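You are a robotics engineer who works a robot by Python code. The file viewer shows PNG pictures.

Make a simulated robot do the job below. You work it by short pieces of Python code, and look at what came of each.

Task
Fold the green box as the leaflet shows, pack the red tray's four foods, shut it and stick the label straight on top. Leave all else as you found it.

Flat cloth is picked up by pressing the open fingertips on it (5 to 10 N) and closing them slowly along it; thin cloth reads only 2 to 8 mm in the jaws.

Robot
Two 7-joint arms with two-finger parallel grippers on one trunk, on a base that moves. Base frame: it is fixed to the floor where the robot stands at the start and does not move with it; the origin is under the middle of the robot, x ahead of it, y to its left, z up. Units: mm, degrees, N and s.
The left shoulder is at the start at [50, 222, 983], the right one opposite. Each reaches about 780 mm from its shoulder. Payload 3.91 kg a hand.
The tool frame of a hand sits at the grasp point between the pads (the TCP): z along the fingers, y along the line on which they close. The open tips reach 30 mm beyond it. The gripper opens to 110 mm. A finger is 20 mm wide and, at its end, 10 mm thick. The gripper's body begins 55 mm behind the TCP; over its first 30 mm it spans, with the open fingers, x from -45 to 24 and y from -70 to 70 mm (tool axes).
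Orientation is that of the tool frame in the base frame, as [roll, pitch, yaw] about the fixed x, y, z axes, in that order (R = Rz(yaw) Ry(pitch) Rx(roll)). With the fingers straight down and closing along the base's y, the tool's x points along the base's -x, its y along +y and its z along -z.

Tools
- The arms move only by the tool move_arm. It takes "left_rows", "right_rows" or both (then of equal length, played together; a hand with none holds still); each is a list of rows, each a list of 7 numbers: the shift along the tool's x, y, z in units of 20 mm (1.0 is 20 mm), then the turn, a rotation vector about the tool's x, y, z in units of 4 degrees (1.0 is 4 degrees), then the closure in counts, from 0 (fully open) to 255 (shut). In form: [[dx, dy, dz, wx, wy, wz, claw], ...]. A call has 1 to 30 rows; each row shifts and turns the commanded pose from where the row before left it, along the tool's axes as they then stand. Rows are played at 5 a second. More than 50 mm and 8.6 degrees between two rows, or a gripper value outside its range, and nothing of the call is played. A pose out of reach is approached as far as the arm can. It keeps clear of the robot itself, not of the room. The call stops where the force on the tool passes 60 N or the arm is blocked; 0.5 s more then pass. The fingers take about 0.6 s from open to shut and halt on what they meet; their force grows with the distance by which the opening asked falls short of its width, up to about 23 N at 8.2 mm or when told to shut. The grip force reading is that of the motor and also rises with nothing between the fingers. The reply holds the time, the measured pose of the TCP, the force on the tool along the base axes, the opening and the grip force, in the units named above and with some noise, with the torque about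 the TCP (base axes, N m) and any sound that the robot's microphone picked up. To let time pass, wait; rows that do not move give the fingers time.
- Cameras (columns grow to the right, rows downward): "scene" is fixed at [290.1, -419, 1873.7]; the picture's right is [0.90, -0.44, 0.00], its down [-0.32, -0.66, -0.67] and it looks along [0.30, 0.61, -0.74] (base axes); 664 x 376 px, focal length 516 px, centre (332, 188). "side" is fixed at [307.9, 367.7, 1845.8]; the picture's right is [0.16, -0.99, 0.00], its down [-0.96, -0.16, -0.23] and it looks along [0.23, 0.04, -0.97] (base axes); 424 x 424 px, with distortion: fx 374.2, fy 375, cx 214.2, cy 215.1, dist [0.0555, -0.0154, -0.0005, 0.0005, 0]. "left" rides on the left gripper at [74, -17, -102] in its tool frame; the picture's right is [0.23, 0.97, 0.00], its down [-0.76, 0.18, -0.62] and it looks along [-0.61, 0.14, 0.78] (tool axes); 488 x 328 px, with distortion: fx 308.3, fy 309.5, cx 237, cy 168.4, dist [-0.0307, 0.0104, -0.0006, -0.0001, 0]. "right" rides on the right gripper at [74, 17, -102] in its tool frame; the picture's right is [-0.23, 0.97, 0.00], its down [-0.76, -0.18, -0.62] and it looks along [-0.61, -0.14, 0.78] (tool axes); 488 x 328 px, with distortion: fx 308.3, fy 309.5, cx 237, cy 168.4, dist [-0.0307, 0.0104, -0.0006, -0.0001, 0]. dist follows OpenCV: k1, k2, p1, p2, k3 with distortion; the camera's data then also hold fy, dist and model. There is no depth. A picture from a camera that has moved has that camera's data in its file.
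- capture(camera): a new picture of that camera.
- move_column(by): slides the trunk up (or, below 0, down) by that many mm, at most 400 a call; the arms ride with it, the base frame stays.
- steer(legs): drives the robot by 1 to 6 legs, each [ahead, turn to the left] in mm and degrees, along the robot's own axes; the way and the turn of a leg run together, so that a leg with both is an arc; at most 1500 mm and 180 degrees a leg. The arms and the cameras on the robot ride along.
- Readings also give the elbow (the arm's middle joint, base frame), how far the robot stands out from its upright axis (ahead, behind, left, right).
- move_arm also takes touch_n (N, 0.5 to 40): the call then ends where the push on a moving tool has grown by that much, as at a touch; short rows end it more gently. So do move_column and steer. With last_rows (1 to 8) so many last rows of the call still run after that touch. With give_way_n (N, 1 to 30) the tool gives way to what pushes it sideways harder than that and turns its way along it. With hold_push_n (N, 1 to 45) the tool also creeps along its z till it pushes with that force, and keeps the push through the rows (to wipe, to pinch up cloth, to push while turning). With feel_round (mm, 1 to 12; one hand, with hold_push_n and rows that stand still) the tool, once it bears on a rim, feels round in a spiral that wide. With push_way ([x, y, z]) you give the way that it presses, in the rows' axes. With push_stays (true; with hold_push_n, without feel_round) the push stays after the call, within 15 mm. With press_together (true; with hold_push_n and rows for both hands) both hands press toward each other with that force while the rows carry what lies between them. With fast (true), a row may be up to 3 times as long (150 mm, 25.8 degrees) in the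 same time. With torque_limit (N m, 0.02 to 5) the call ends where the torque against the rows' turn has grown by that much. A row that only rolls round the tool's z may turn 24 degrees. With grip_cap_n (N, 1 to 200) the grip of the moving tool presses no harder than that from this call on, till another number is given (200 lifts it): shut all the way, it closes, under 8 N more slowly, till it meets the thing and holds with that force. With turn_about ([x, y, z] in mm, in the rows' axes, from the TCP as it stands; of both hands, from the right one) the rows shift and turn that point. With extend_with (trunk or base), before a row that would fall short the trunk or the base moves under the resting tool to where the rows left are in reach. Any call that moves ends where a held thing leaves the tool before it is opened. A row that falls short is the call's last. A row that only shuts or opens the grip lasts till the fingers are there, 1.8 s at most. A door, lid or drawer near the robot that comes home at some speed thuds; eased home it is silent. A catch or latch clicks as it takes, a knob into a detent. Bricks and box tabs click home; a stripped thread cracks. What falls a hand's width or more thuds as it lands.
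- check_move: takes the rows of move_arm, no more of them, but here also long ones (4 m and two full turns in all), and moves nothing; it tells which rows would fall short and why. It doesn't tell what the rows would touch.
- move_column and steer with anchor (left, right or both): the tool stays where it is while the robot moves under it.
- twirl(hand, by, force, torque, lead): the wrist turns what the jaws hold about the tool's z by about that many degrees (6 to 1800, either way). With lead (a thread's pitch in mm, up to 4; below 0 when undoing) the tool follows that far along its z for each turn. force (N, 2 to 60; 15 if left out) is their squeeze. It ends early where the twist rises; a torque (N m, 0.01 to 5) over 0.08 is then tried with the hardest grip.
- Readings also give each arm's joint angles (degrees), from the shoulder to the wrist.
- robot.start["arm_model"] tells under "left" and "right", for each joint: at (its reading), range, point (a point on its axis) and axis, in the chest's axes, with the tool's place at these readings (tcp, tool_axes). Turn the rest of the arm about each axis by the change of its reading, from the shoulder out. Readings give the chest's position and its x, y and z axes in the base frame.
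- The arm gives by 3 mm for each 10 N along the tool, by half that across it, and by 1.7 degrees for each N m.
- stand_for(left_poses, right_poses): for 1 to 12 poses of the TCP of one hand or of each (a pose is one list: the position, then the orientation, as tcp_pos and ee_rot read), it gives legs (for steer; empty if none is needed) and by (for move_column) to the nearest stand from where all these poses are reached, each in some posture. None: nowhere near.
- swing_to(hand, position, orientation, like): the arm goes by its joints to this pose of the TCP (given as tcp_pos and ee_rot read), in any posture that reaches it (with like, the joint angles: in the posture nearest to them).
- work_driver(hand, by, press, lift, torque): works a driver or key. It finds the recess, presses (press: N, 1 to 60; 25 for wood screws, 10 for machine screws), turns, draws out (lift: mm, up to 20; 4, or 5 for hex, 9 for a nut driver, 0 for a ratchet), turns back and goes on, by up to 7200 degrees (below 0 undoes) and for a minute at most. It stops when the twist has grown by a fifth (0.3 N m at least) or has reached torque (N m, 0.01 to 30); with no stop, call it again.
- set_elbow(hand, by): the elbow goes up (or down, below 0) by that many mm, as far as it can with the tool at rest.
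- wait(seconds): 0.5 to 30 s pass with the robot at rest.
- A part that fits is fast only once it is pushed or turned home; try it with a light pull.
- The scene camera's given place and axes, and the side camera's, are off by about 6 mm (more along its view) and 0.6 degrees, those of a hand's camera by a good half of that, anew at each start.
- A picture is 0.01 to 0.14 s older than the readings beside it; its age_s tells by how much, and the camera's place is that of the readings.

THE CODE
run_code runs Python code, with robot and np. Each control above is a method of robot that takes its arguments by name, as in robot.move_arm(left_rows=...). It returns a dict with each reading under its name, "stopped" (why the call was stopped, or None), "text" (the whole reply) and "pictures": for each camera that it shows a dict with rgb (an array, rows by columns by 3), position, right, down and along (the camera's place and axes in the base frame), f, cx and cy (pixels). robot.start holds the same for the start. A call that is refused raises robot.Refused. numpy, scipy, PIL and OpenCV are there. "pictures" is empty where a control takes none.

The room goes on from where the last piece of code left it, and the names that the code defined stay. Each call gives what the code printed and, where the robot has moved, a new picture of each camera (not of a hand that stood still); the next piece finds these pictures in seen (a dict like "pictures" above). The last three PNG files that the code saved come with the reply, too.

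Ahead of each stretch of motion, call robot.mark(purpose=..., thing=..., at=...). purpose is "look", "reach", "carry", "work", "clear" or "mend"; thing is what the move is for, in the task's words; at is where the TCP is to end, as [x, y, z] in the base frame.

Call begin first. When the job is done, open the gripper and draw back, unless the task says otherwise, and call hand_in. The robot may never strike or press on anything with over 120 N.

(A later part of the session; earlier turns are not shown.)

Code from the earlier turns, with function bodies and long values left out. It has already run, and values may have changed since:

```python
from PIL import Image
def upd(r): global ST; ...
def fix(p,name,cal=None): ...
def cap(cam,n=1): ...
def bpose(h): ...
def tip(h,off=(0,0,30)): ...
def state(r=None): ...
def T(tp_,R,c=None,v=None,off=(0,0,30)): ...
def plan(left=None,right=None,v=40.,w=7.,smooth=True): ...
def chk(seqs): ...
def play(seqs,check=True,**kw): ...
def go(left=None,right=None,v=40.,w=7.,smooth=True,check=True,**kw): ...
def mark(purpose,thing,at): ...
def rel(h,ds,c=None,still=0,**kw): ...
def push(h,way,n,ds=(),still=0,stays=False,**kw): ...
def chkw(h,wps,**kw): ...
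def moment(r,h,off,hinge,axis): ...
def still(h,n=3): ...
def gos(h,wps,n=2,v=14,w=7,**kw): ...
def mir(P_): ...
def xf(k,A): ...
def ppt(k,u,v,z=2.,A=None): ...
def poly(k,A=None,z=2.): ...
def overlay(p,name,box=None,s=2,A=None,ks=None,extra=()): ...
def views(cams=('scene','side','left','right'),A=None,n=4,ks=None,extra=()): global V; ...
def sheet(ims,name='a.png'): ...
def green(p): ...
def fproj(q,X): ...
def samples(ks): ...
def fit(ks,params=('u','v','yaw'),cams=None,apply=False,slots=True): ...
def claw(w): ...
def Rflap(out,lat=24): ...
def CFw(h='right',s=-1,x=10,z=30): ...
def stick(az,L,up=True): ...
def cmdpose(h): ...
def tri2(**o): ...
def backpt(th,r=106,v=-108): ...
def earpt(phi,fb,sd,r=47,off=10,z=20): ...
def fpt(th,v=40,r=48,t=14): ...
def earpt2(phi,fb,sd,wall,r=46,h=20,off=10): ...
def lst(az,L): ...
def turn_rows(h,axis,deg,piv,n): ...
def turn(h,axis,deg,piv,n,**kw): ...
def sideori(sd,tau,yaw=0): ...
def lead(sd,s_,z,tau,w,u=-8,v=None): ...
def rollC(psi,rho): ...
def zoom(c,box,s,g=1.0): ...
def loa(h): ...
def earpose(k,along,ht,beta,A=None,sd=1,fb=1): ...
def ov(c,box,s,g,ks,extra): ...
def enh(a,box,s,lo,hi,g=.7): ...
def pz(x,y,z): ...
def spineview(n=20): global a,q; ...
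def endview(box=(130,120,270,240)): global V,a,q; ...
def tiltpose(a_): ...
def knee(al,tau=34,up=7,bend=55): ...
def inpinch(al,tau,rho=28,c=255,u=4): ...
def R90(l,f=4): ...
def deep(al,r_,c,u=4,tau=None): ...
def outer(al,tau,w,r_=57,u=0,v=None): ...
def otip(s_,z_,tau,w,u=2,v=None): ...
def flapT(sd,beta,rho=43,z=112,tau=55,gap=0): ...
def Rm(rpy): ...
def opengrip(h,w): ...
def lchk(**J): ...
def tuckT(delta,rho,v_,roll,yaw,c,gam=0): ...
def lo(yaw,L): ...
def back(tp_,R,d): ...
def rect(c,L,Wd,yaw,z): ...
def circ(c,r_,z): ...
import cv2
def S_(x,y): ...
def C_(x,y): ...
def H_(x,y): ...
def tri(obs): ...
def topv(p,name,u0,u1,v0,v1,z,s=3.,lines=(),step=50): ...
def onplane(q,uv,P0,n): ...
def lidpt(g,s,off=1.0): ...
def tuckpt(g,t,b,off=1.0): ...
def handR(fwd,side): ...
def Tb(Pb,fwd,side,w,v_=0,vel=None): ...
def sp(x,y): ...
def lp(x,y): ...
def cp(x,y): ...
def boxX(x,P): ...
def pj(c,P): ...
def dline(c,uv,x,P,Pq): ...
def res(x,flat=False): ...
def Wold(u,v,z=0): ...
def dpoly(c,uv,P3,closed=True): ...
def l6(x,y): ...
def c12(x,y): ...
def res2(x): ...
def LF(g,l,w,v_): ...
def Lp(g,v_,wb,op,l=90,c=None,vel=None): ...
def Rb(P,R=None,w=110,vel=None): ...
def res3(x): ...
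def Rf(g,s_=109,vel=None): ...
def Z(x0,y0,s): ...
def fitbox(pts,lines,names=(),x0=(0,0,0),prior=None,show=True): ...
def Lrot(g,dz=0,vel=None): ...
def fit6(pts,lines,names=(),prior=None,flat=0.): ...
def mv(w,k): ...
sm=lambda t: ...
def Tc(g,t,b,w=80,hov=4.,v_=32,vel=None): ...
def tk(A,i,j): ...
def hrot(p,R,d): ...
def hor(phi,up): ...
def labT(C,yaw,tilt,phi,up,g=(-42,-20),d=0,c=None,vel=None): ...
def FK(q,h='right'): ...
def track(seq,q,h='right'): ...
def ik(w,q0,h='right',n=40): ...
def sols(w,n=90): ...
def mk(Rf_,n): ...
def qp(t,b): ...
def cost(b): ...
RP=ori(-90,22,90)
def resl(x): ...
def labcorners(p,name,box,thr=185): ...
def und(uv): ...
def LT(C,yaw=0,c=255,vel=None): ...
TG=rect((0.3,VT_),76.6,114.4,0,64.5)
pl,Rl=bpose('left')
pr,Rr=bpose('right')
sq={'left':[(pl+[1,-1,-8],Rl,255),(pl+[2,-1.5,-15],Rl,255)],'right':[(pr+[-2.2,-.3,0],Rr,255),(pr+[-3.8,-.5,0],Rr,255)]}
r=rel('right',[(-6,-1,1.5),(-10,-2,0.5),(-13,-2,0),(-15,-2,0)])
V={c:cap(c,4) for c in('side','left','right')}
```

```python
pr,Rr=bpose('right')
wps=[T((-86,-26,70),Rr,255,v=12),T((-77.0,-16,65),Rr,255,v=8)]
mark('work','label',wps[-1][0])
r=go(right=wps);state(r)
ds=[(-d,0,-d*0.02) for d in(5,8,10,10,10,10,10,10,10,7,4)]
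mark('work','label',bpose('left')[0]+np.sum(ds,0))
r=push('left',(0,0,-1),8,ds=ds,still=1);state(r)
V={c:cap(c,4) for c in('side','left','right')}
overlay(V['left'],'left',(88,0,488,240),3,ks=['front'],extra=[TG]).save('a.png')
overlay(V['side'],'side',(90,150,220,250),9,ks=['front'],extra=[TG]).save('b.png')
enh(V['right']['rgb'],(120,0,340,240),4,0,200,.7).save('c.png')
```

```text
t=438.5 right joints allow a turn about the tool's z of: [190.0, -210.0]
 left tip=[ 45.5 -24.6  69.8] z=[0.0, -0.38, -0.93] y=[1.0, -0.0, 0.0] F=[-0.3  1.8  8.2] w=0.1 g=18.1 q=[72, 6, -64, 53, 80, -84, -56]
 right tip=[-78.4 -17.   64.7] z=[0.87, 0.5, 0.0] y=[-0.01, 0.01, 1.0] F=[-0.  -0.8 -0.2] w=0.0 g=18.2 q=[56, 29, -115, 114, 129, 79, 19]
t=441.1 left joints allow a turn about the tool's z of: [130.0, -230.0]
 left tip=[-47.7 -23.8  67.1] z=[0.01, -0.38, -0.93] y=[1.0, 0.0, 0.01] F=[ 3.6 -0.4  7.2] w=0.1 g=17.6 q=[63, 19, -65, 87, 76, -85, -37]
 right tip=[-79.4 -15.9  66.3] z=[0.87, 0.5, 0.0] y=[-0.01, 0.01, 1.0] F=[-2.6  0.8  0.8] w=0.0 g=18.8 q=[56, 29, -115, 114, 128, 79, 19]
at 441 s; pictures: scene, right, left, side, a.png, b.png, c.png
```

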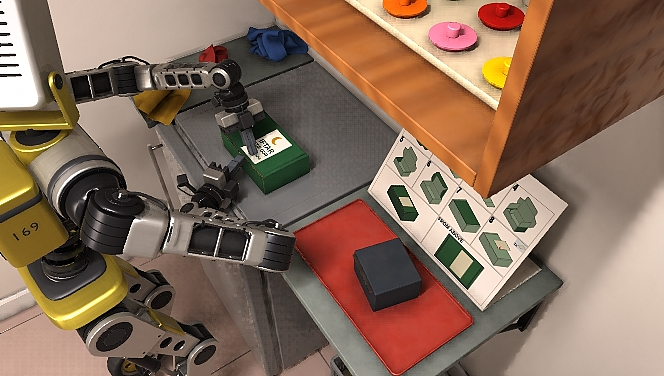

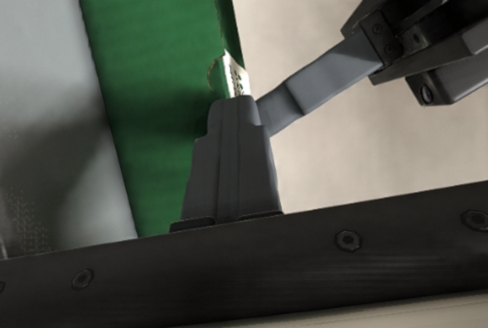

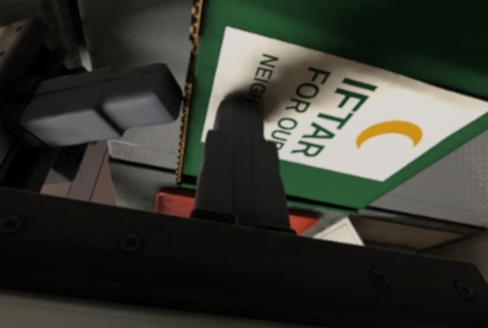

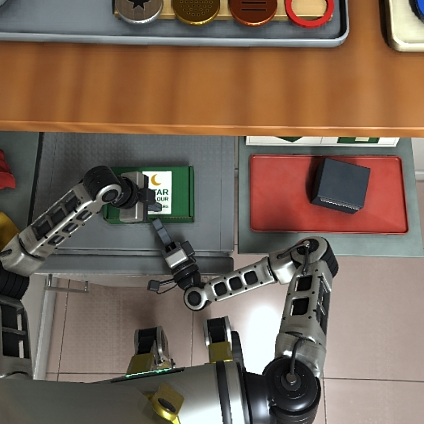

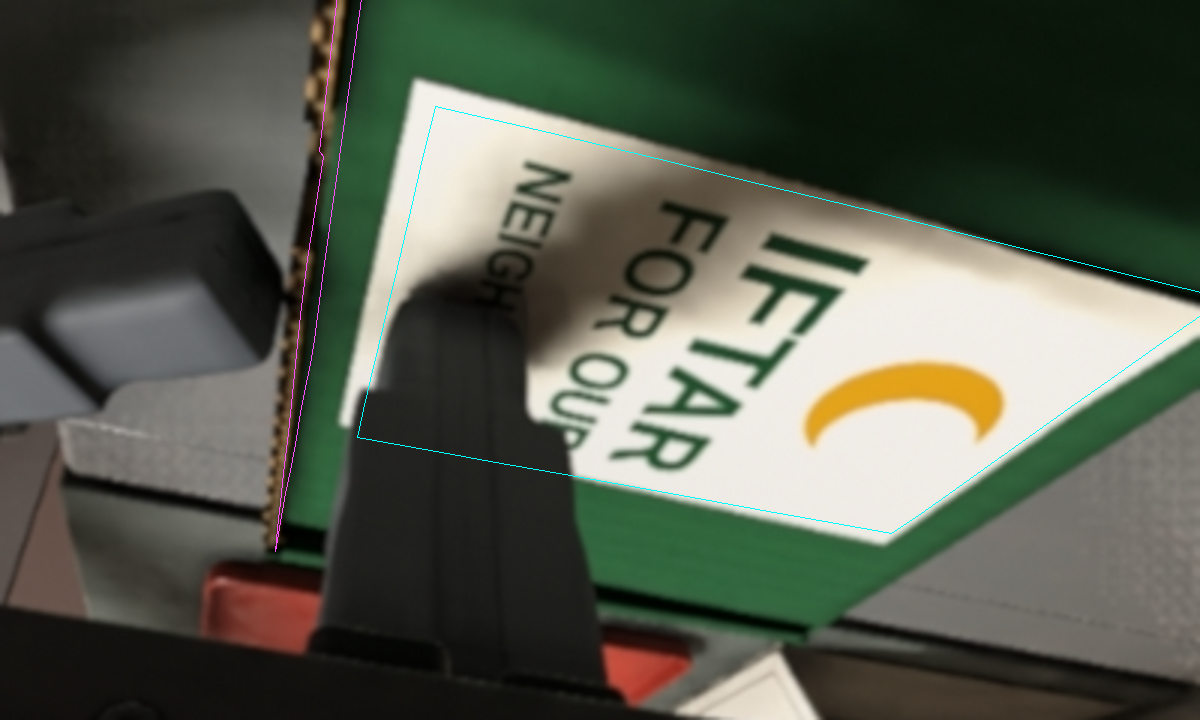

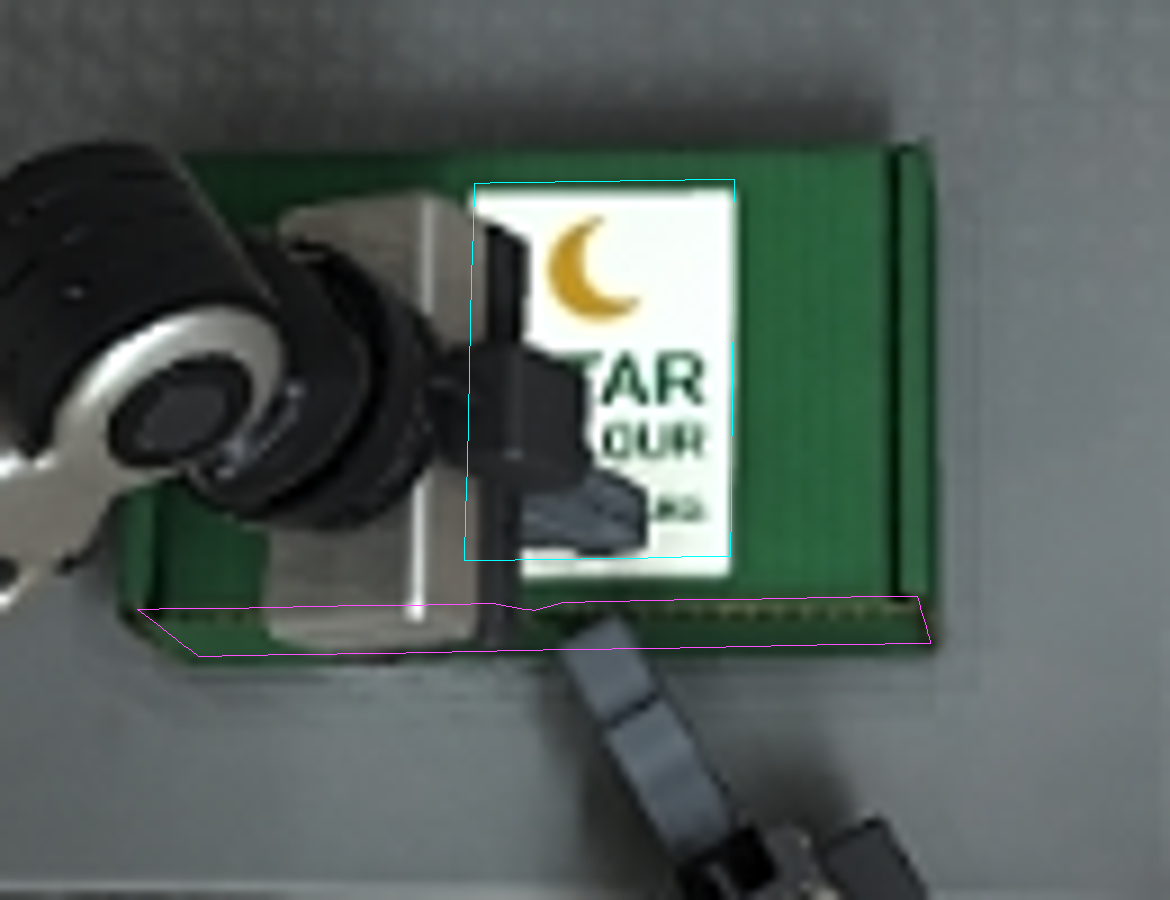

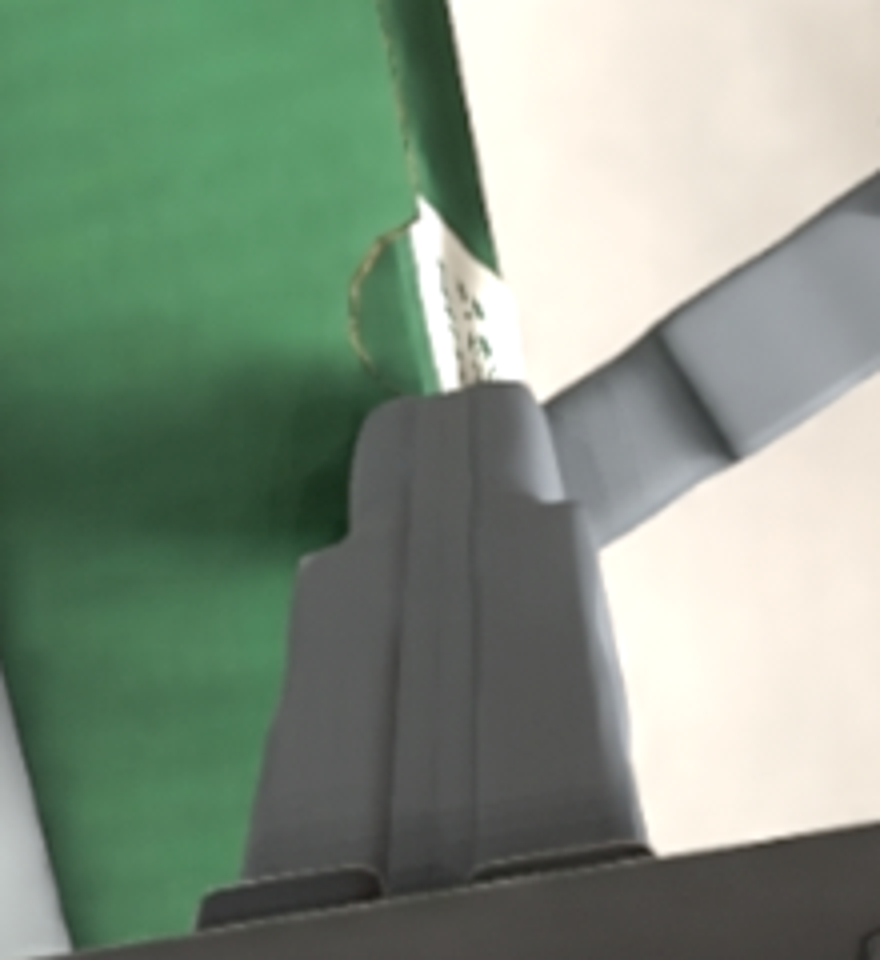

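```python
V={c:cap(c,8) for c in('side','left','right','scene')};Q={c:fix(V[c],c) for c in V}
enh(V['left']['rgb'],(300,30,488,220),5,0,90,.6).save('a.png')
enh(V['right']['rgb'],(205,30,275,110),12,0,255,.9).save('b.png')
enh(V['scene']['rgb'],(225,105,320,195),10,0,255,.7).save('c.png')
```

```text
at 441 s; pictures: a.png, b.png, c.png
```

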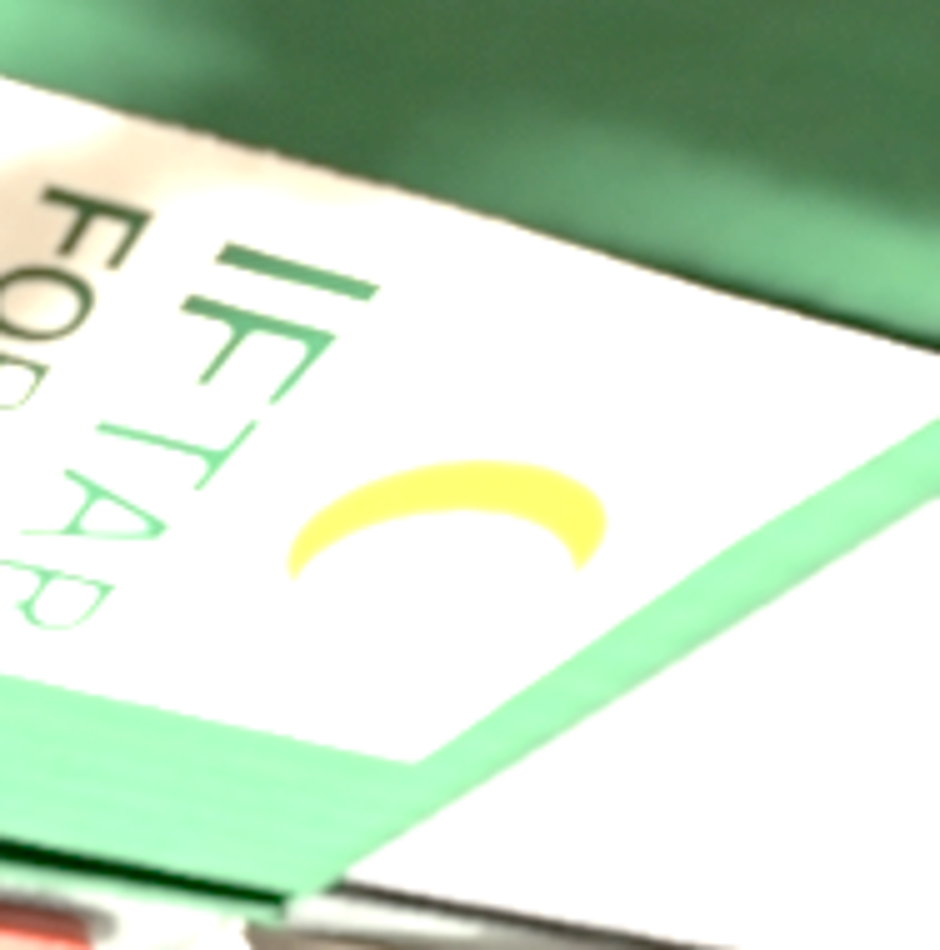

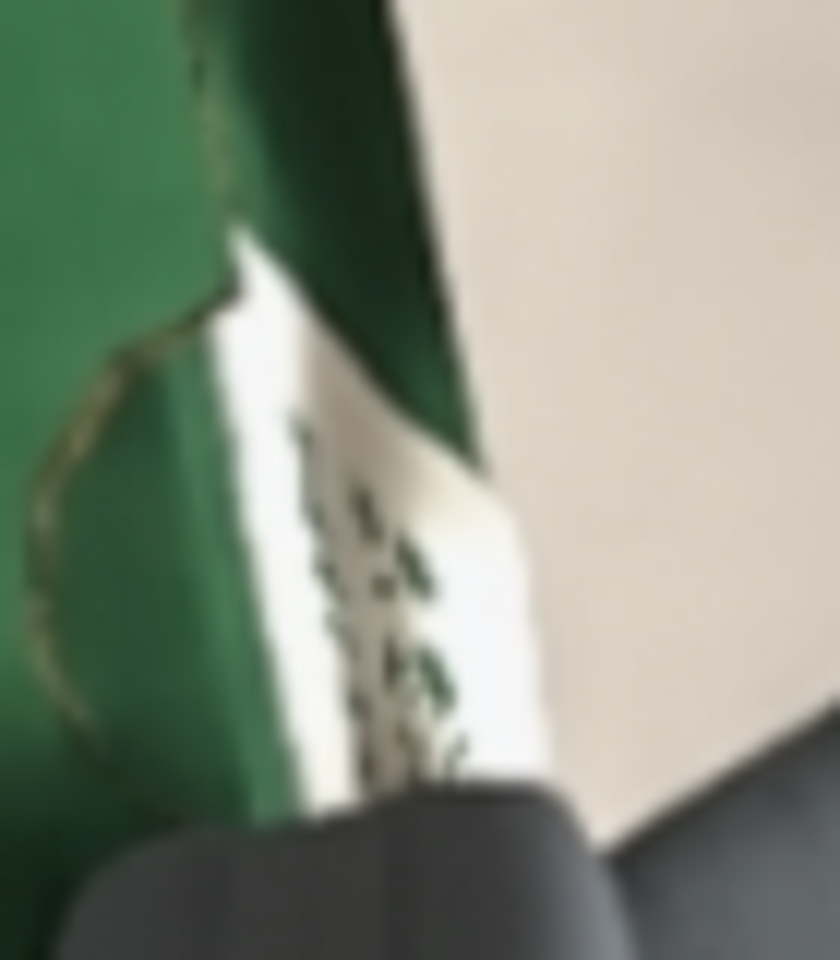

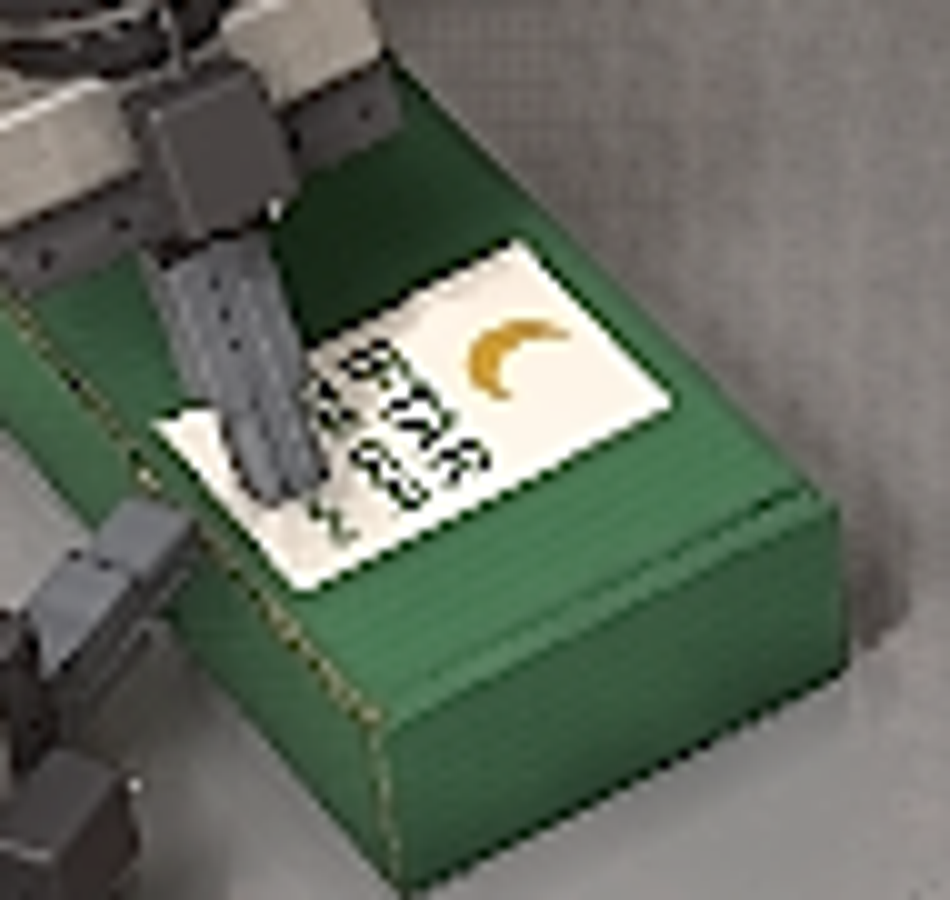

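```python
def stroke(v_):
    t=tip('left')
    wps=[T((t[0]+6,t[1]+(v_-t[1])*.1,t[2]+9),RP,255,v=14),T((38,v_,82),RP,255,v=34),T((48,v_,72.5),RP,255,v=10)]
    mark('reach','label',wps[-1][0])
    r=go(left=wps);state(r)
    ds=[(0,0,0)]*3+[(-d,0,-d*0.025) for d in(5,9,12,12,12,12,12,11,8,4)]
    mark('work','label',bpose('left')[0]+np.sum(ds,0))
    r=push('left',(0,0,-1),8,ds=ds,still=1);state(r)
stroke(3.5)
V={c:cap(c,6) for c in('left','right')}
enh(V['left']['rgb'],(150,30,488,230),3.5,0,200,.6).save('a.png')
enh(V['right']['rgb'],(205,30,275,110),12,0,255,.9).save('b.png')
```

```text
t=442.4 left joints allow a turn about the tool's z of: [110.0, -230.0]
 left tip=[47.5  2.7 71. ] z=[-0.02, -0.37, -0.93] y=[1.0, -0.01, -0.02] F=[-1.1 -0.   0.4] w=0.1 g=18.1 q=[72, 7, -62, 51, 80, -87, -59]
 right tip=[-78.5 -17.6  66.1] z=[0.87, 0.5, 0.0] y=[-0.01, 0.01, 1.0] F=[ 0.5 -0.1 -0.9] w=0.0 g=18.1 q=[56, 29, -115, 114, 128, 79, 19]
t=445.3 left joints allow a turn about the tool's z of: [130.0, -230.0]
 left tip=[-45.8   1.8  67.3] z=[-0.0, -0.37, -0.93] y=[1.0, -0.0, -0.0] F=[2.7 0.9 6.1] w=0.1 g=18.1 q=[62, 22, -62, 88, 77, -87, -40]
 right tip=[-79.7 -17.5  66.6] z=[0.87, 0.5, 0.0] y=[-0.01, 0.01, 1.0] F=[-2.6 -1.2  0.1] w=0.0 g=17.9 q=[56, 29, -115, 114, 128, 79, 19]
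at 445 s; pictures: scene, left, side, a.png, b.png
```

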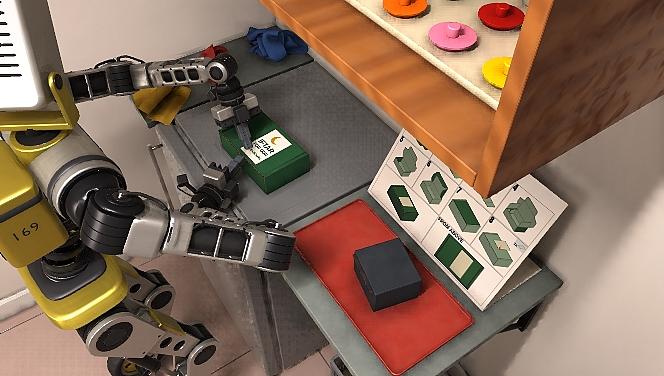

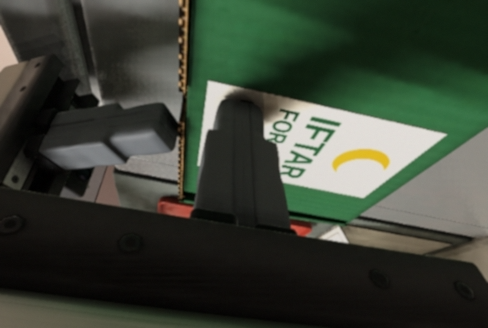

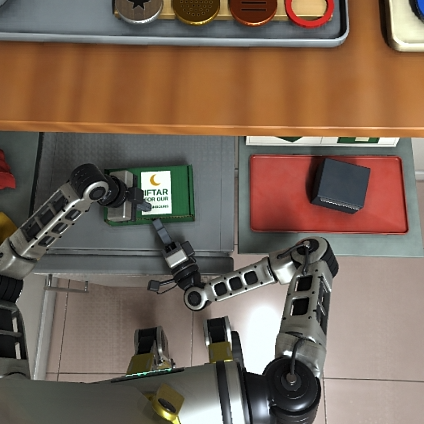

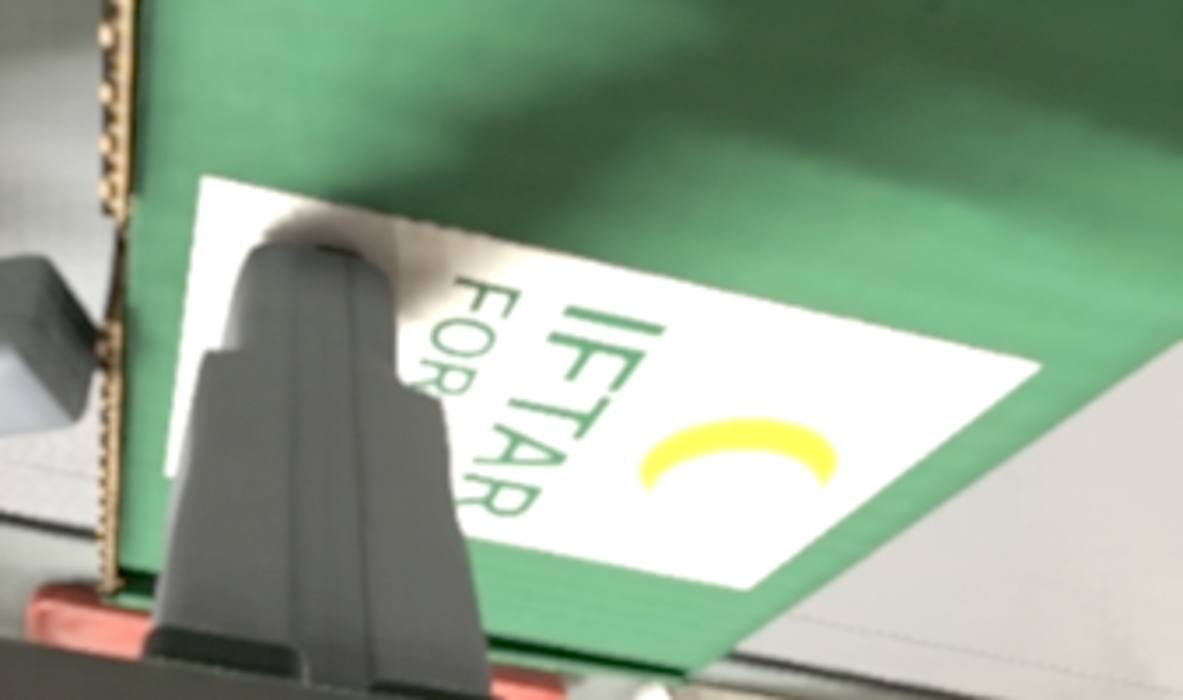

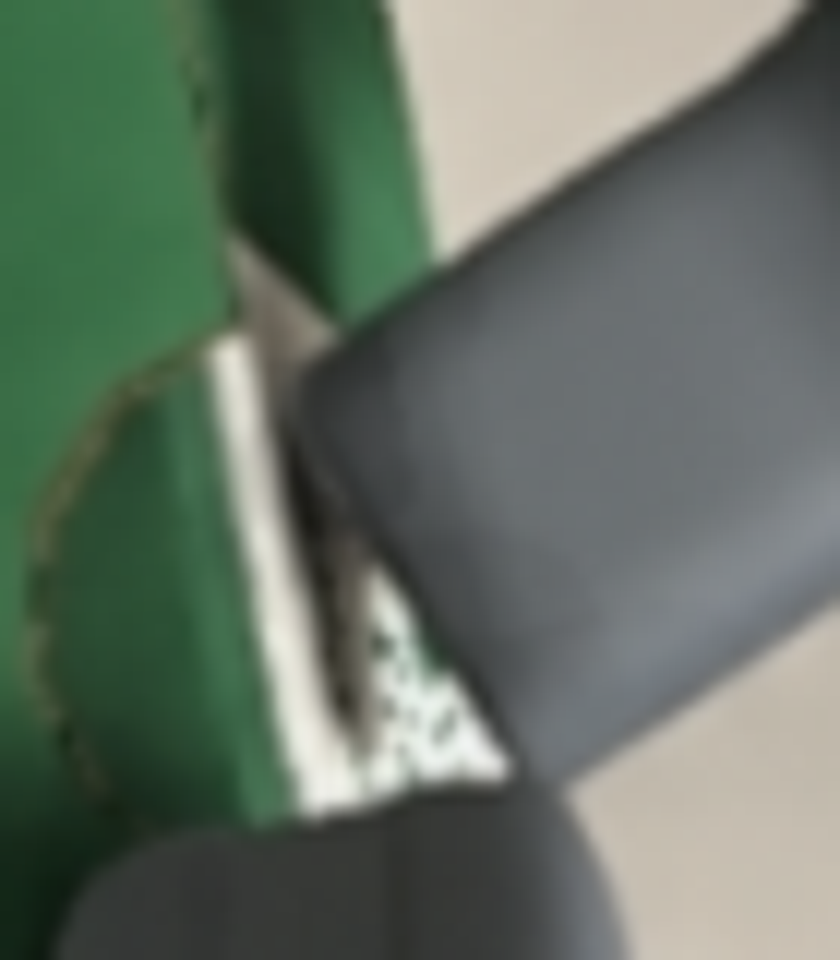

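```python
stroke(-53)
V={c:cap(c,6) for c in('left','right')}
enh(V['left']['rgb'],(150,0,488,230),3.5,0,200,.6).save('a.png')
enh(V['right']['rgb'],(205,30,275,110),12,0,255,.9).save('b.png')
```

```text
t=446.9 left joints allow a turn about the tool's z of: [110.0, -230.0]
 left tip=[ 44.4 -52.2  71.4] z=[-0.01, -0.37, -0.93] y=[1.0, 0.0, -0.01] F=[-0.7  0.2  1.9] w=0.1 g=18.3 q=[72, 0, -62, 48, 76, -85, -55]
 right tip=[-77.5 -16.1  66. ] z=[0.87, 0.5, -0.0] y=[-0.0, 0.01, 1.0] F=[0.7 0.3 0.4] w=0.0 g=18.6 q=[56, 29, -115, 114, 128, 79, 19]
t=450.0 left joints allow a turn about the tool's z of: [140.0, -230.0]
 left tip=[-50.3 -53.5  67.1] z=[0.0, -0.37, -0.93] y=[1.0, 0.01, 0.0] F=[3.1 0.9 6.7] w=0.1 g=18.5 q=[62, 14, -63, 85, 73, -87, -35]
 right tip=[-78.6 -16.4  66.3] z=[0.87, 0.5, 0.0] y=[-0.01, 0.01, 1.0] F=[-4.4  0.9  0.9] w=0.0 g=18.3 q=[56, 29, -115, 114, 128, 79, 19]
at 450 s; pictures: scene, left, side, a.png, b.png
```

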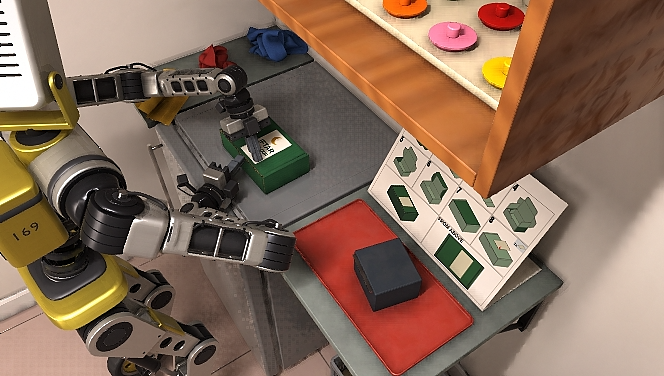

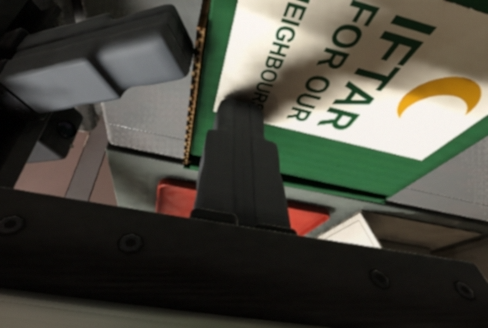

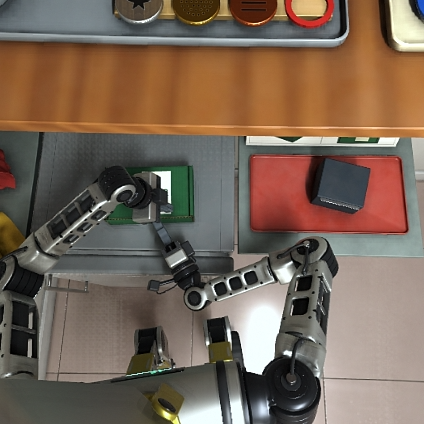

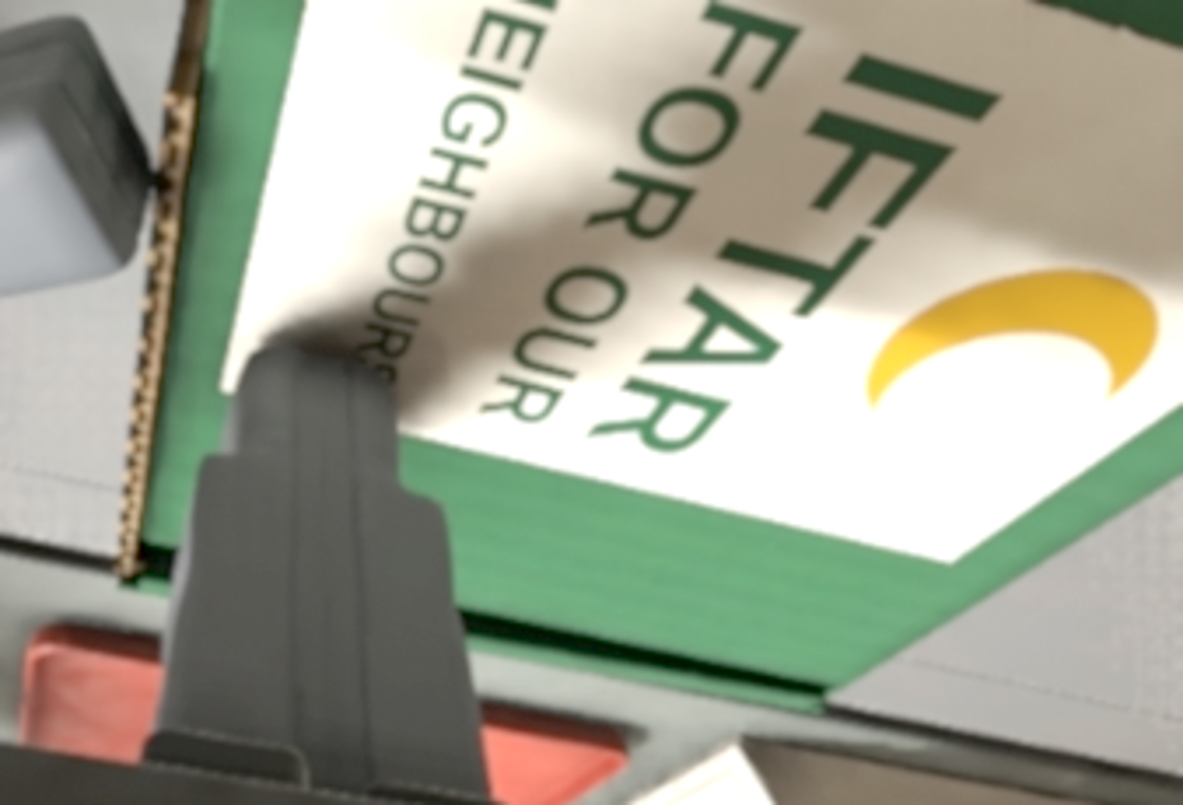

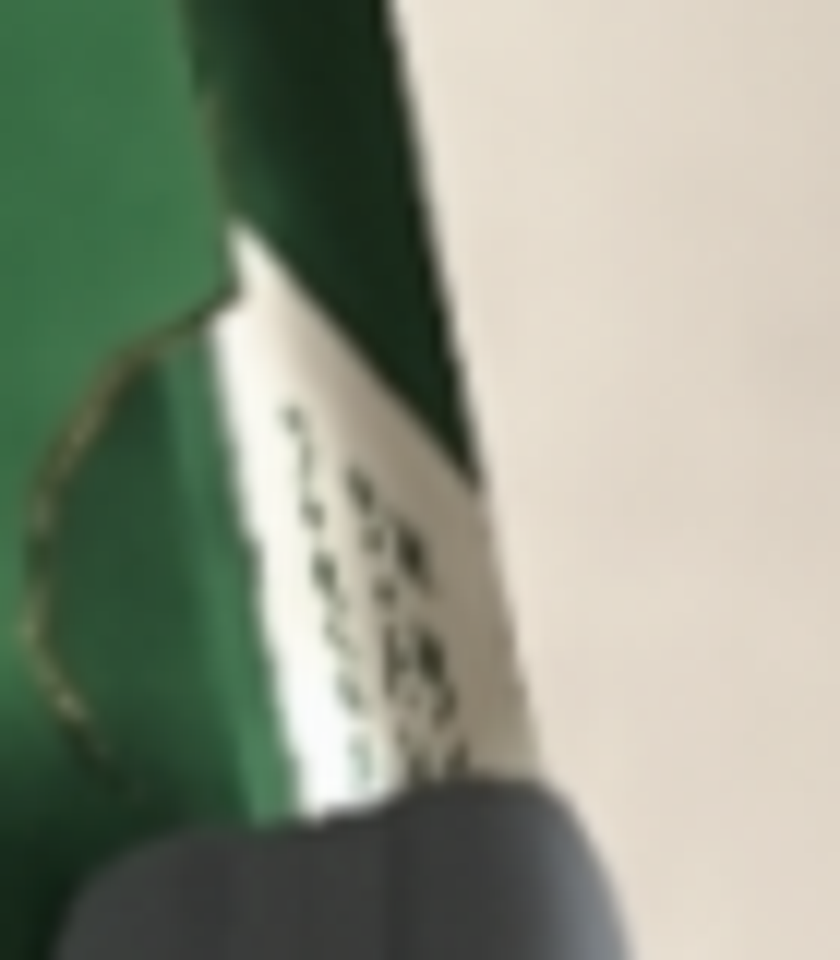

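```python
pr,Rr=bpose('right');tl=tip('left')
lw=[T(tl+[0,4,16],RP,255,v=12),T((-40,40,150),RP,claw(50)),T((-30,170,190),RP,0)]
rw=[T((-90,-22,72),Rr,255,v=10),T((-105,-100,130),Rr,claw(50)),T((-110,-210,175),Rr,0)]
s=plan(left=lw,right=rw);print(len(s['left']),chk(s))
mark('clear','green box',lw[-1][0])
r=gos('left',lw,n=0) if False else play(s);state(r)
V={c:cap(c,8) for c in('side','left','scene','right')}
topv(V['side'],'side',-110,110,-150,150,64,4).save('a.png')
enh(V['left']['rgb'],(40,0,440,240),3,0,200,.7).save('b.png')
enh(V['scene']['rgb'],(205,95,325,205),9,0,255,.7).save('c.png')
```

```text
8 right hand would fall short: row 7, 8 (row 7: joint 4 at its end (1 is at the shoulder); short by 17.0 mm and 0.0 degrees; the last pose is in reach with the trunk moved by 50.0 mm; with extend_with the robot looks for a place from which the rows are in reach)
Traceback (most recent call last):
  File "code246", line 6, in <module>
    r=gos('left',lw,n=0) if False else play(s);state(r)
                                       ~~~~^^^
  File "code25", line 38, in play
    if 'every row' not in t: raise RuntimeError(t)
                             ^^^^^^^^^^^^^^^^^^^^^
RuntimeError: right hand would fall short: row 7, 8 (row 7: joint 4 at its end (1 is at the shoulder); short by 17.0 mm and 0.0 degrees; the last pose is in reach with the trunk moved by 50.0 mm; with extend_with the robot looks for a place from which the rows are in reach)
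at 450 s; pictures: scene, side
```

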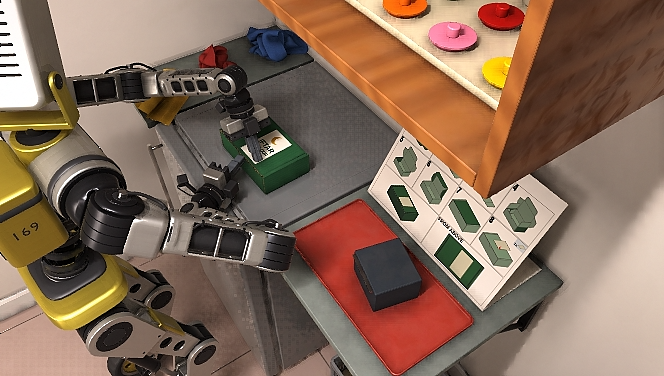

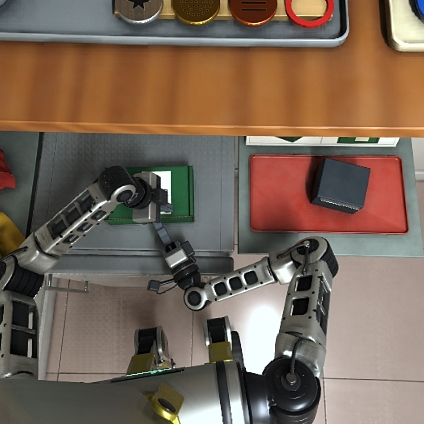

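```python
rw=[T((-90,-22,72),Rr,255,v=10),T((-98,-100,122),Rr,claw(50)),T((-60,-260,155),Rr,0)]
s=plan(left=lw,right=rw);print(len(s['left']),chk(s))
mark('clear','green box',lw[-1][0])
r=play(s);state(r)
V={c:cap(c,8) for c in('side','left','scene','right')}
topv(V['side'],'side',-110,110,-150,150,64,4).save('a.png')
enh(V['left']['rgb'],(40,0,440,240),3,0,200,.7).save('b.png')
enh(V['scene']['rgb'],(205,95,325,205),9,0,255,.7).save('c.png')
```

```text
9 every row is in reach
t=452.8 left joints allow a turn about the tool's z of: [110.0, -230.0] | right joints allow a turn about the tool's z of: [120.0, -220.0]
 left tip=[-27.8 170.5 190.3] z=[-0.01, -0.37, -0.93] y=[1.0, -0.0, -0.01] F=[ 0.5 -0.4 -0.3] w=110.1 g=0.1 q=[73, 37, -51, 80, 90, -105, -56]
 right tip=[ -64.8 -257.4  156.1] z=[0.87, 0.5, 0.0] y=[-0.01, 0.01, 1.0] F=[ 0.  -0.5 -0.6] w=109.8 g=0.1 q=[72, 89, -120, 134, 105, 45, 47]
at 453 s; pictures: scene, right, left, side, a.png, b.png, c.png
```

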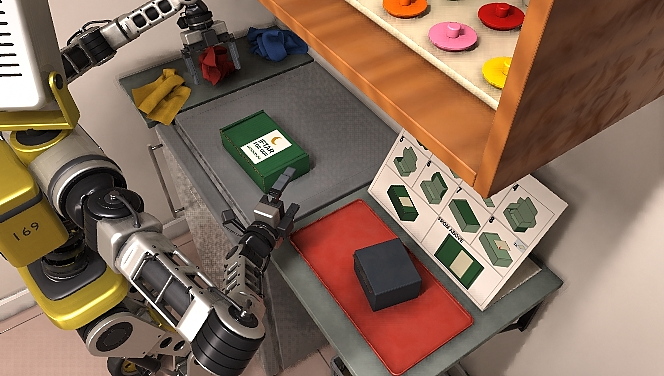

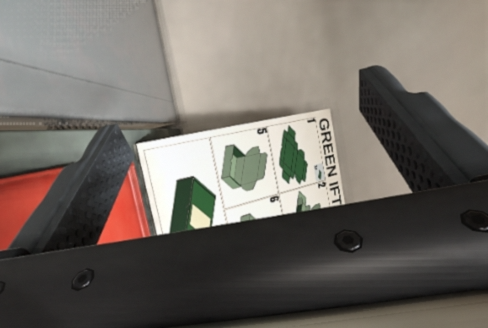

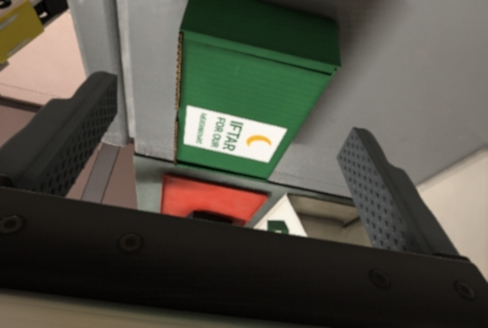

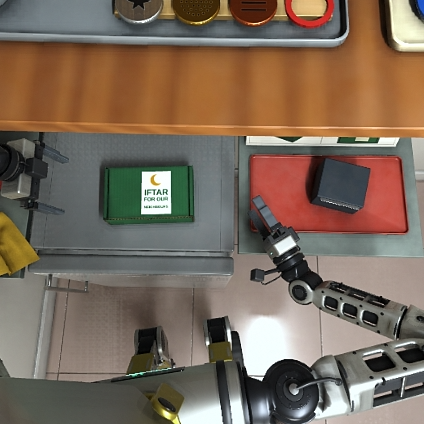

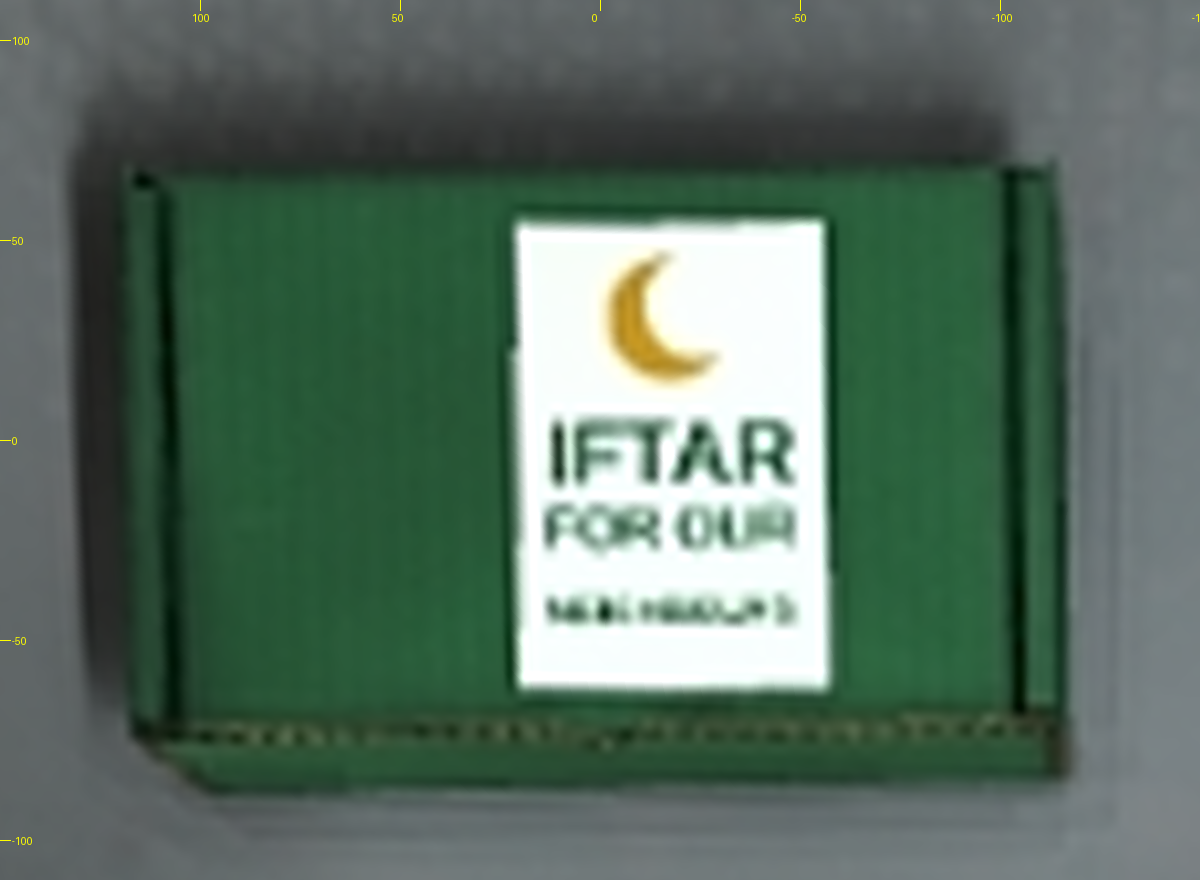

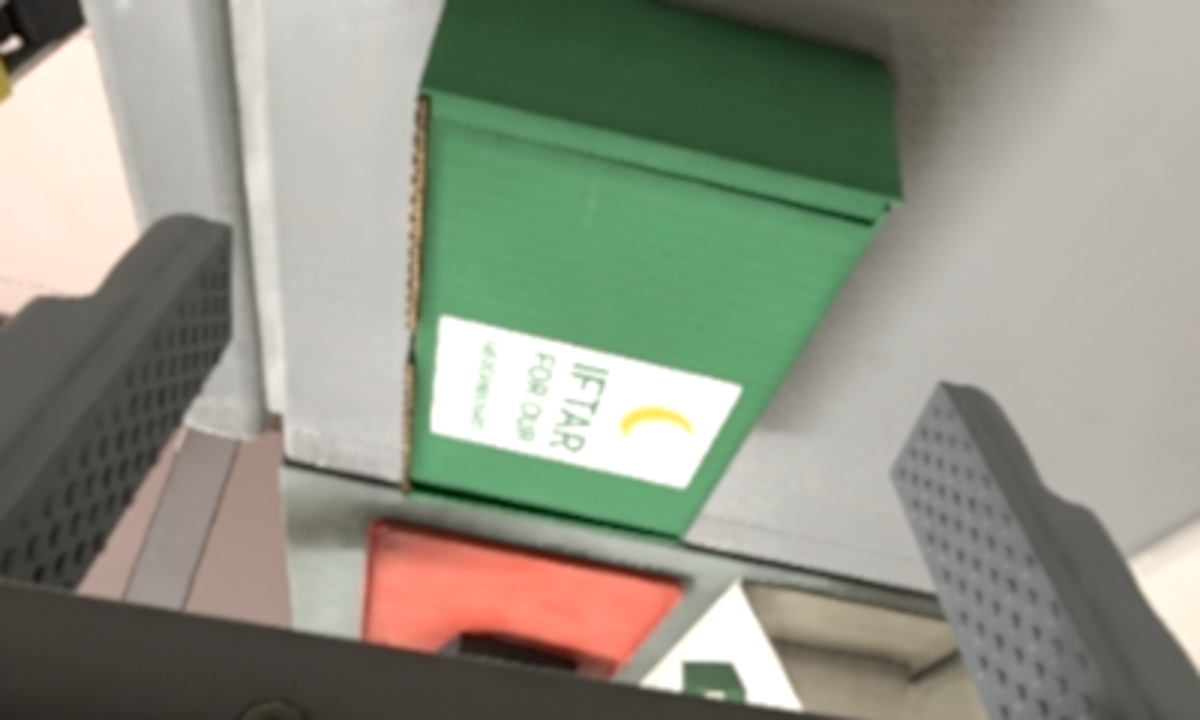

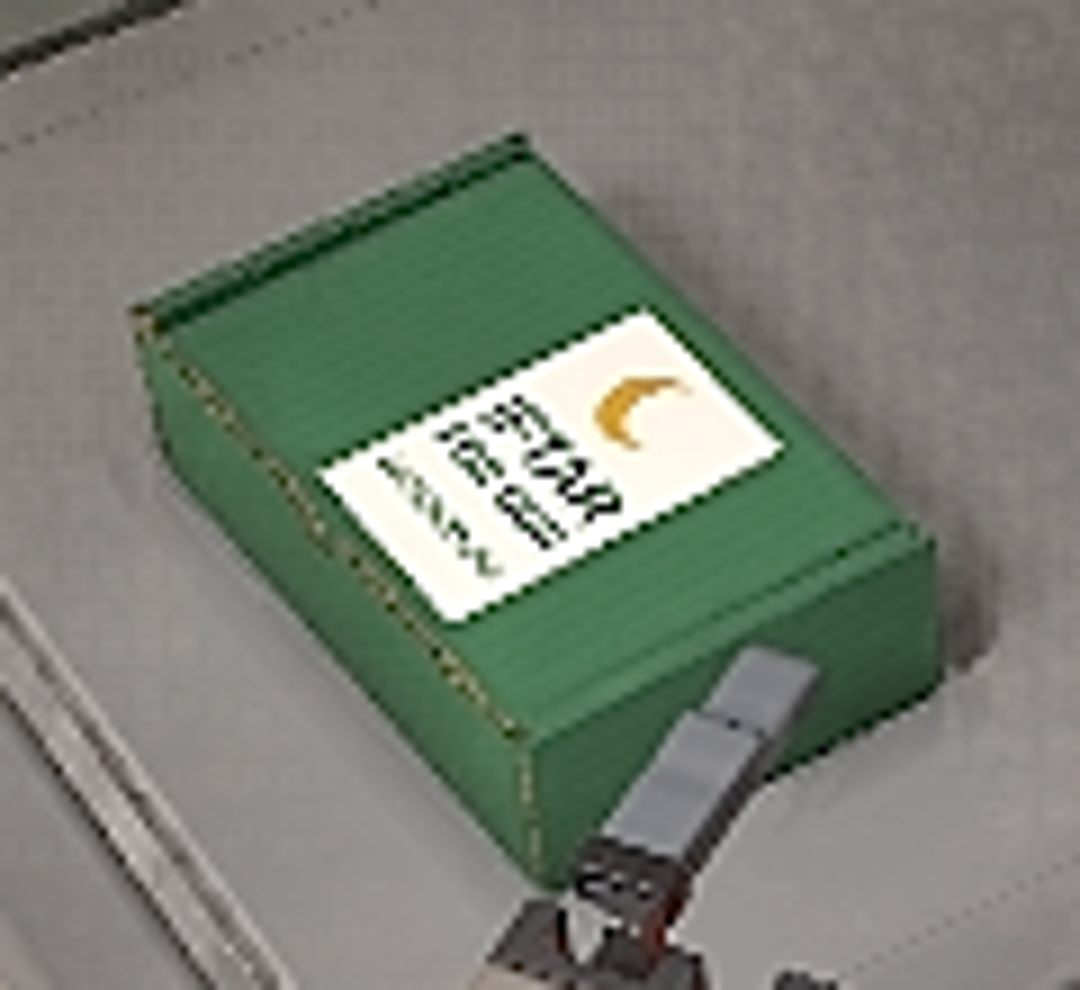

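```python
a0=cap('left',8)['rgb'].astype(int)
r=upd(robot.wait(seconds=5))
a1=cap('left',8)['rgb'].astype(int)
g0_=cv2.cvtColor(a0.astype(np.uint8),cv2.COLOR_RGB2GRAY).astype(np.float32);g1_=cv2.cvtColor(a1.astype(np.uint8),cv2.COLOR_RGB2GRAY).astype(np.float32)
print('label shift px',cv2.phaseCorrelate(g0_[95:170,175:295],g1_[95:170,175:295])[0],'wall',cv2.phaseCorrelate(g0_[0:60,165:350],g1_[0:60,165:350])[0], r['text'][-200:] if 'heard' in r['text'] else 'no sound')
s0=robot.start['pictures']['scene']['rgb'];s1=cap('scene',6)['rgb']
Image.fromarray(np.vstack([s0,s1])).resize((1062,1203),Image.BICUBIC).save('a.png')
Image.fromarray(np.hstack([robot.start['pictures']['side']['rgb'],cap('side',6)['rgb']])).resize((1357,678),Image.BICUBIC).save('b.png')
```

```text
label shift px (0.01800410966581012, 0.4529060519098138) wall (-0.011967270628517213, -0.06494429361342924) no sound
at 458 s; pictures: scene, side, a.png, b.png
```

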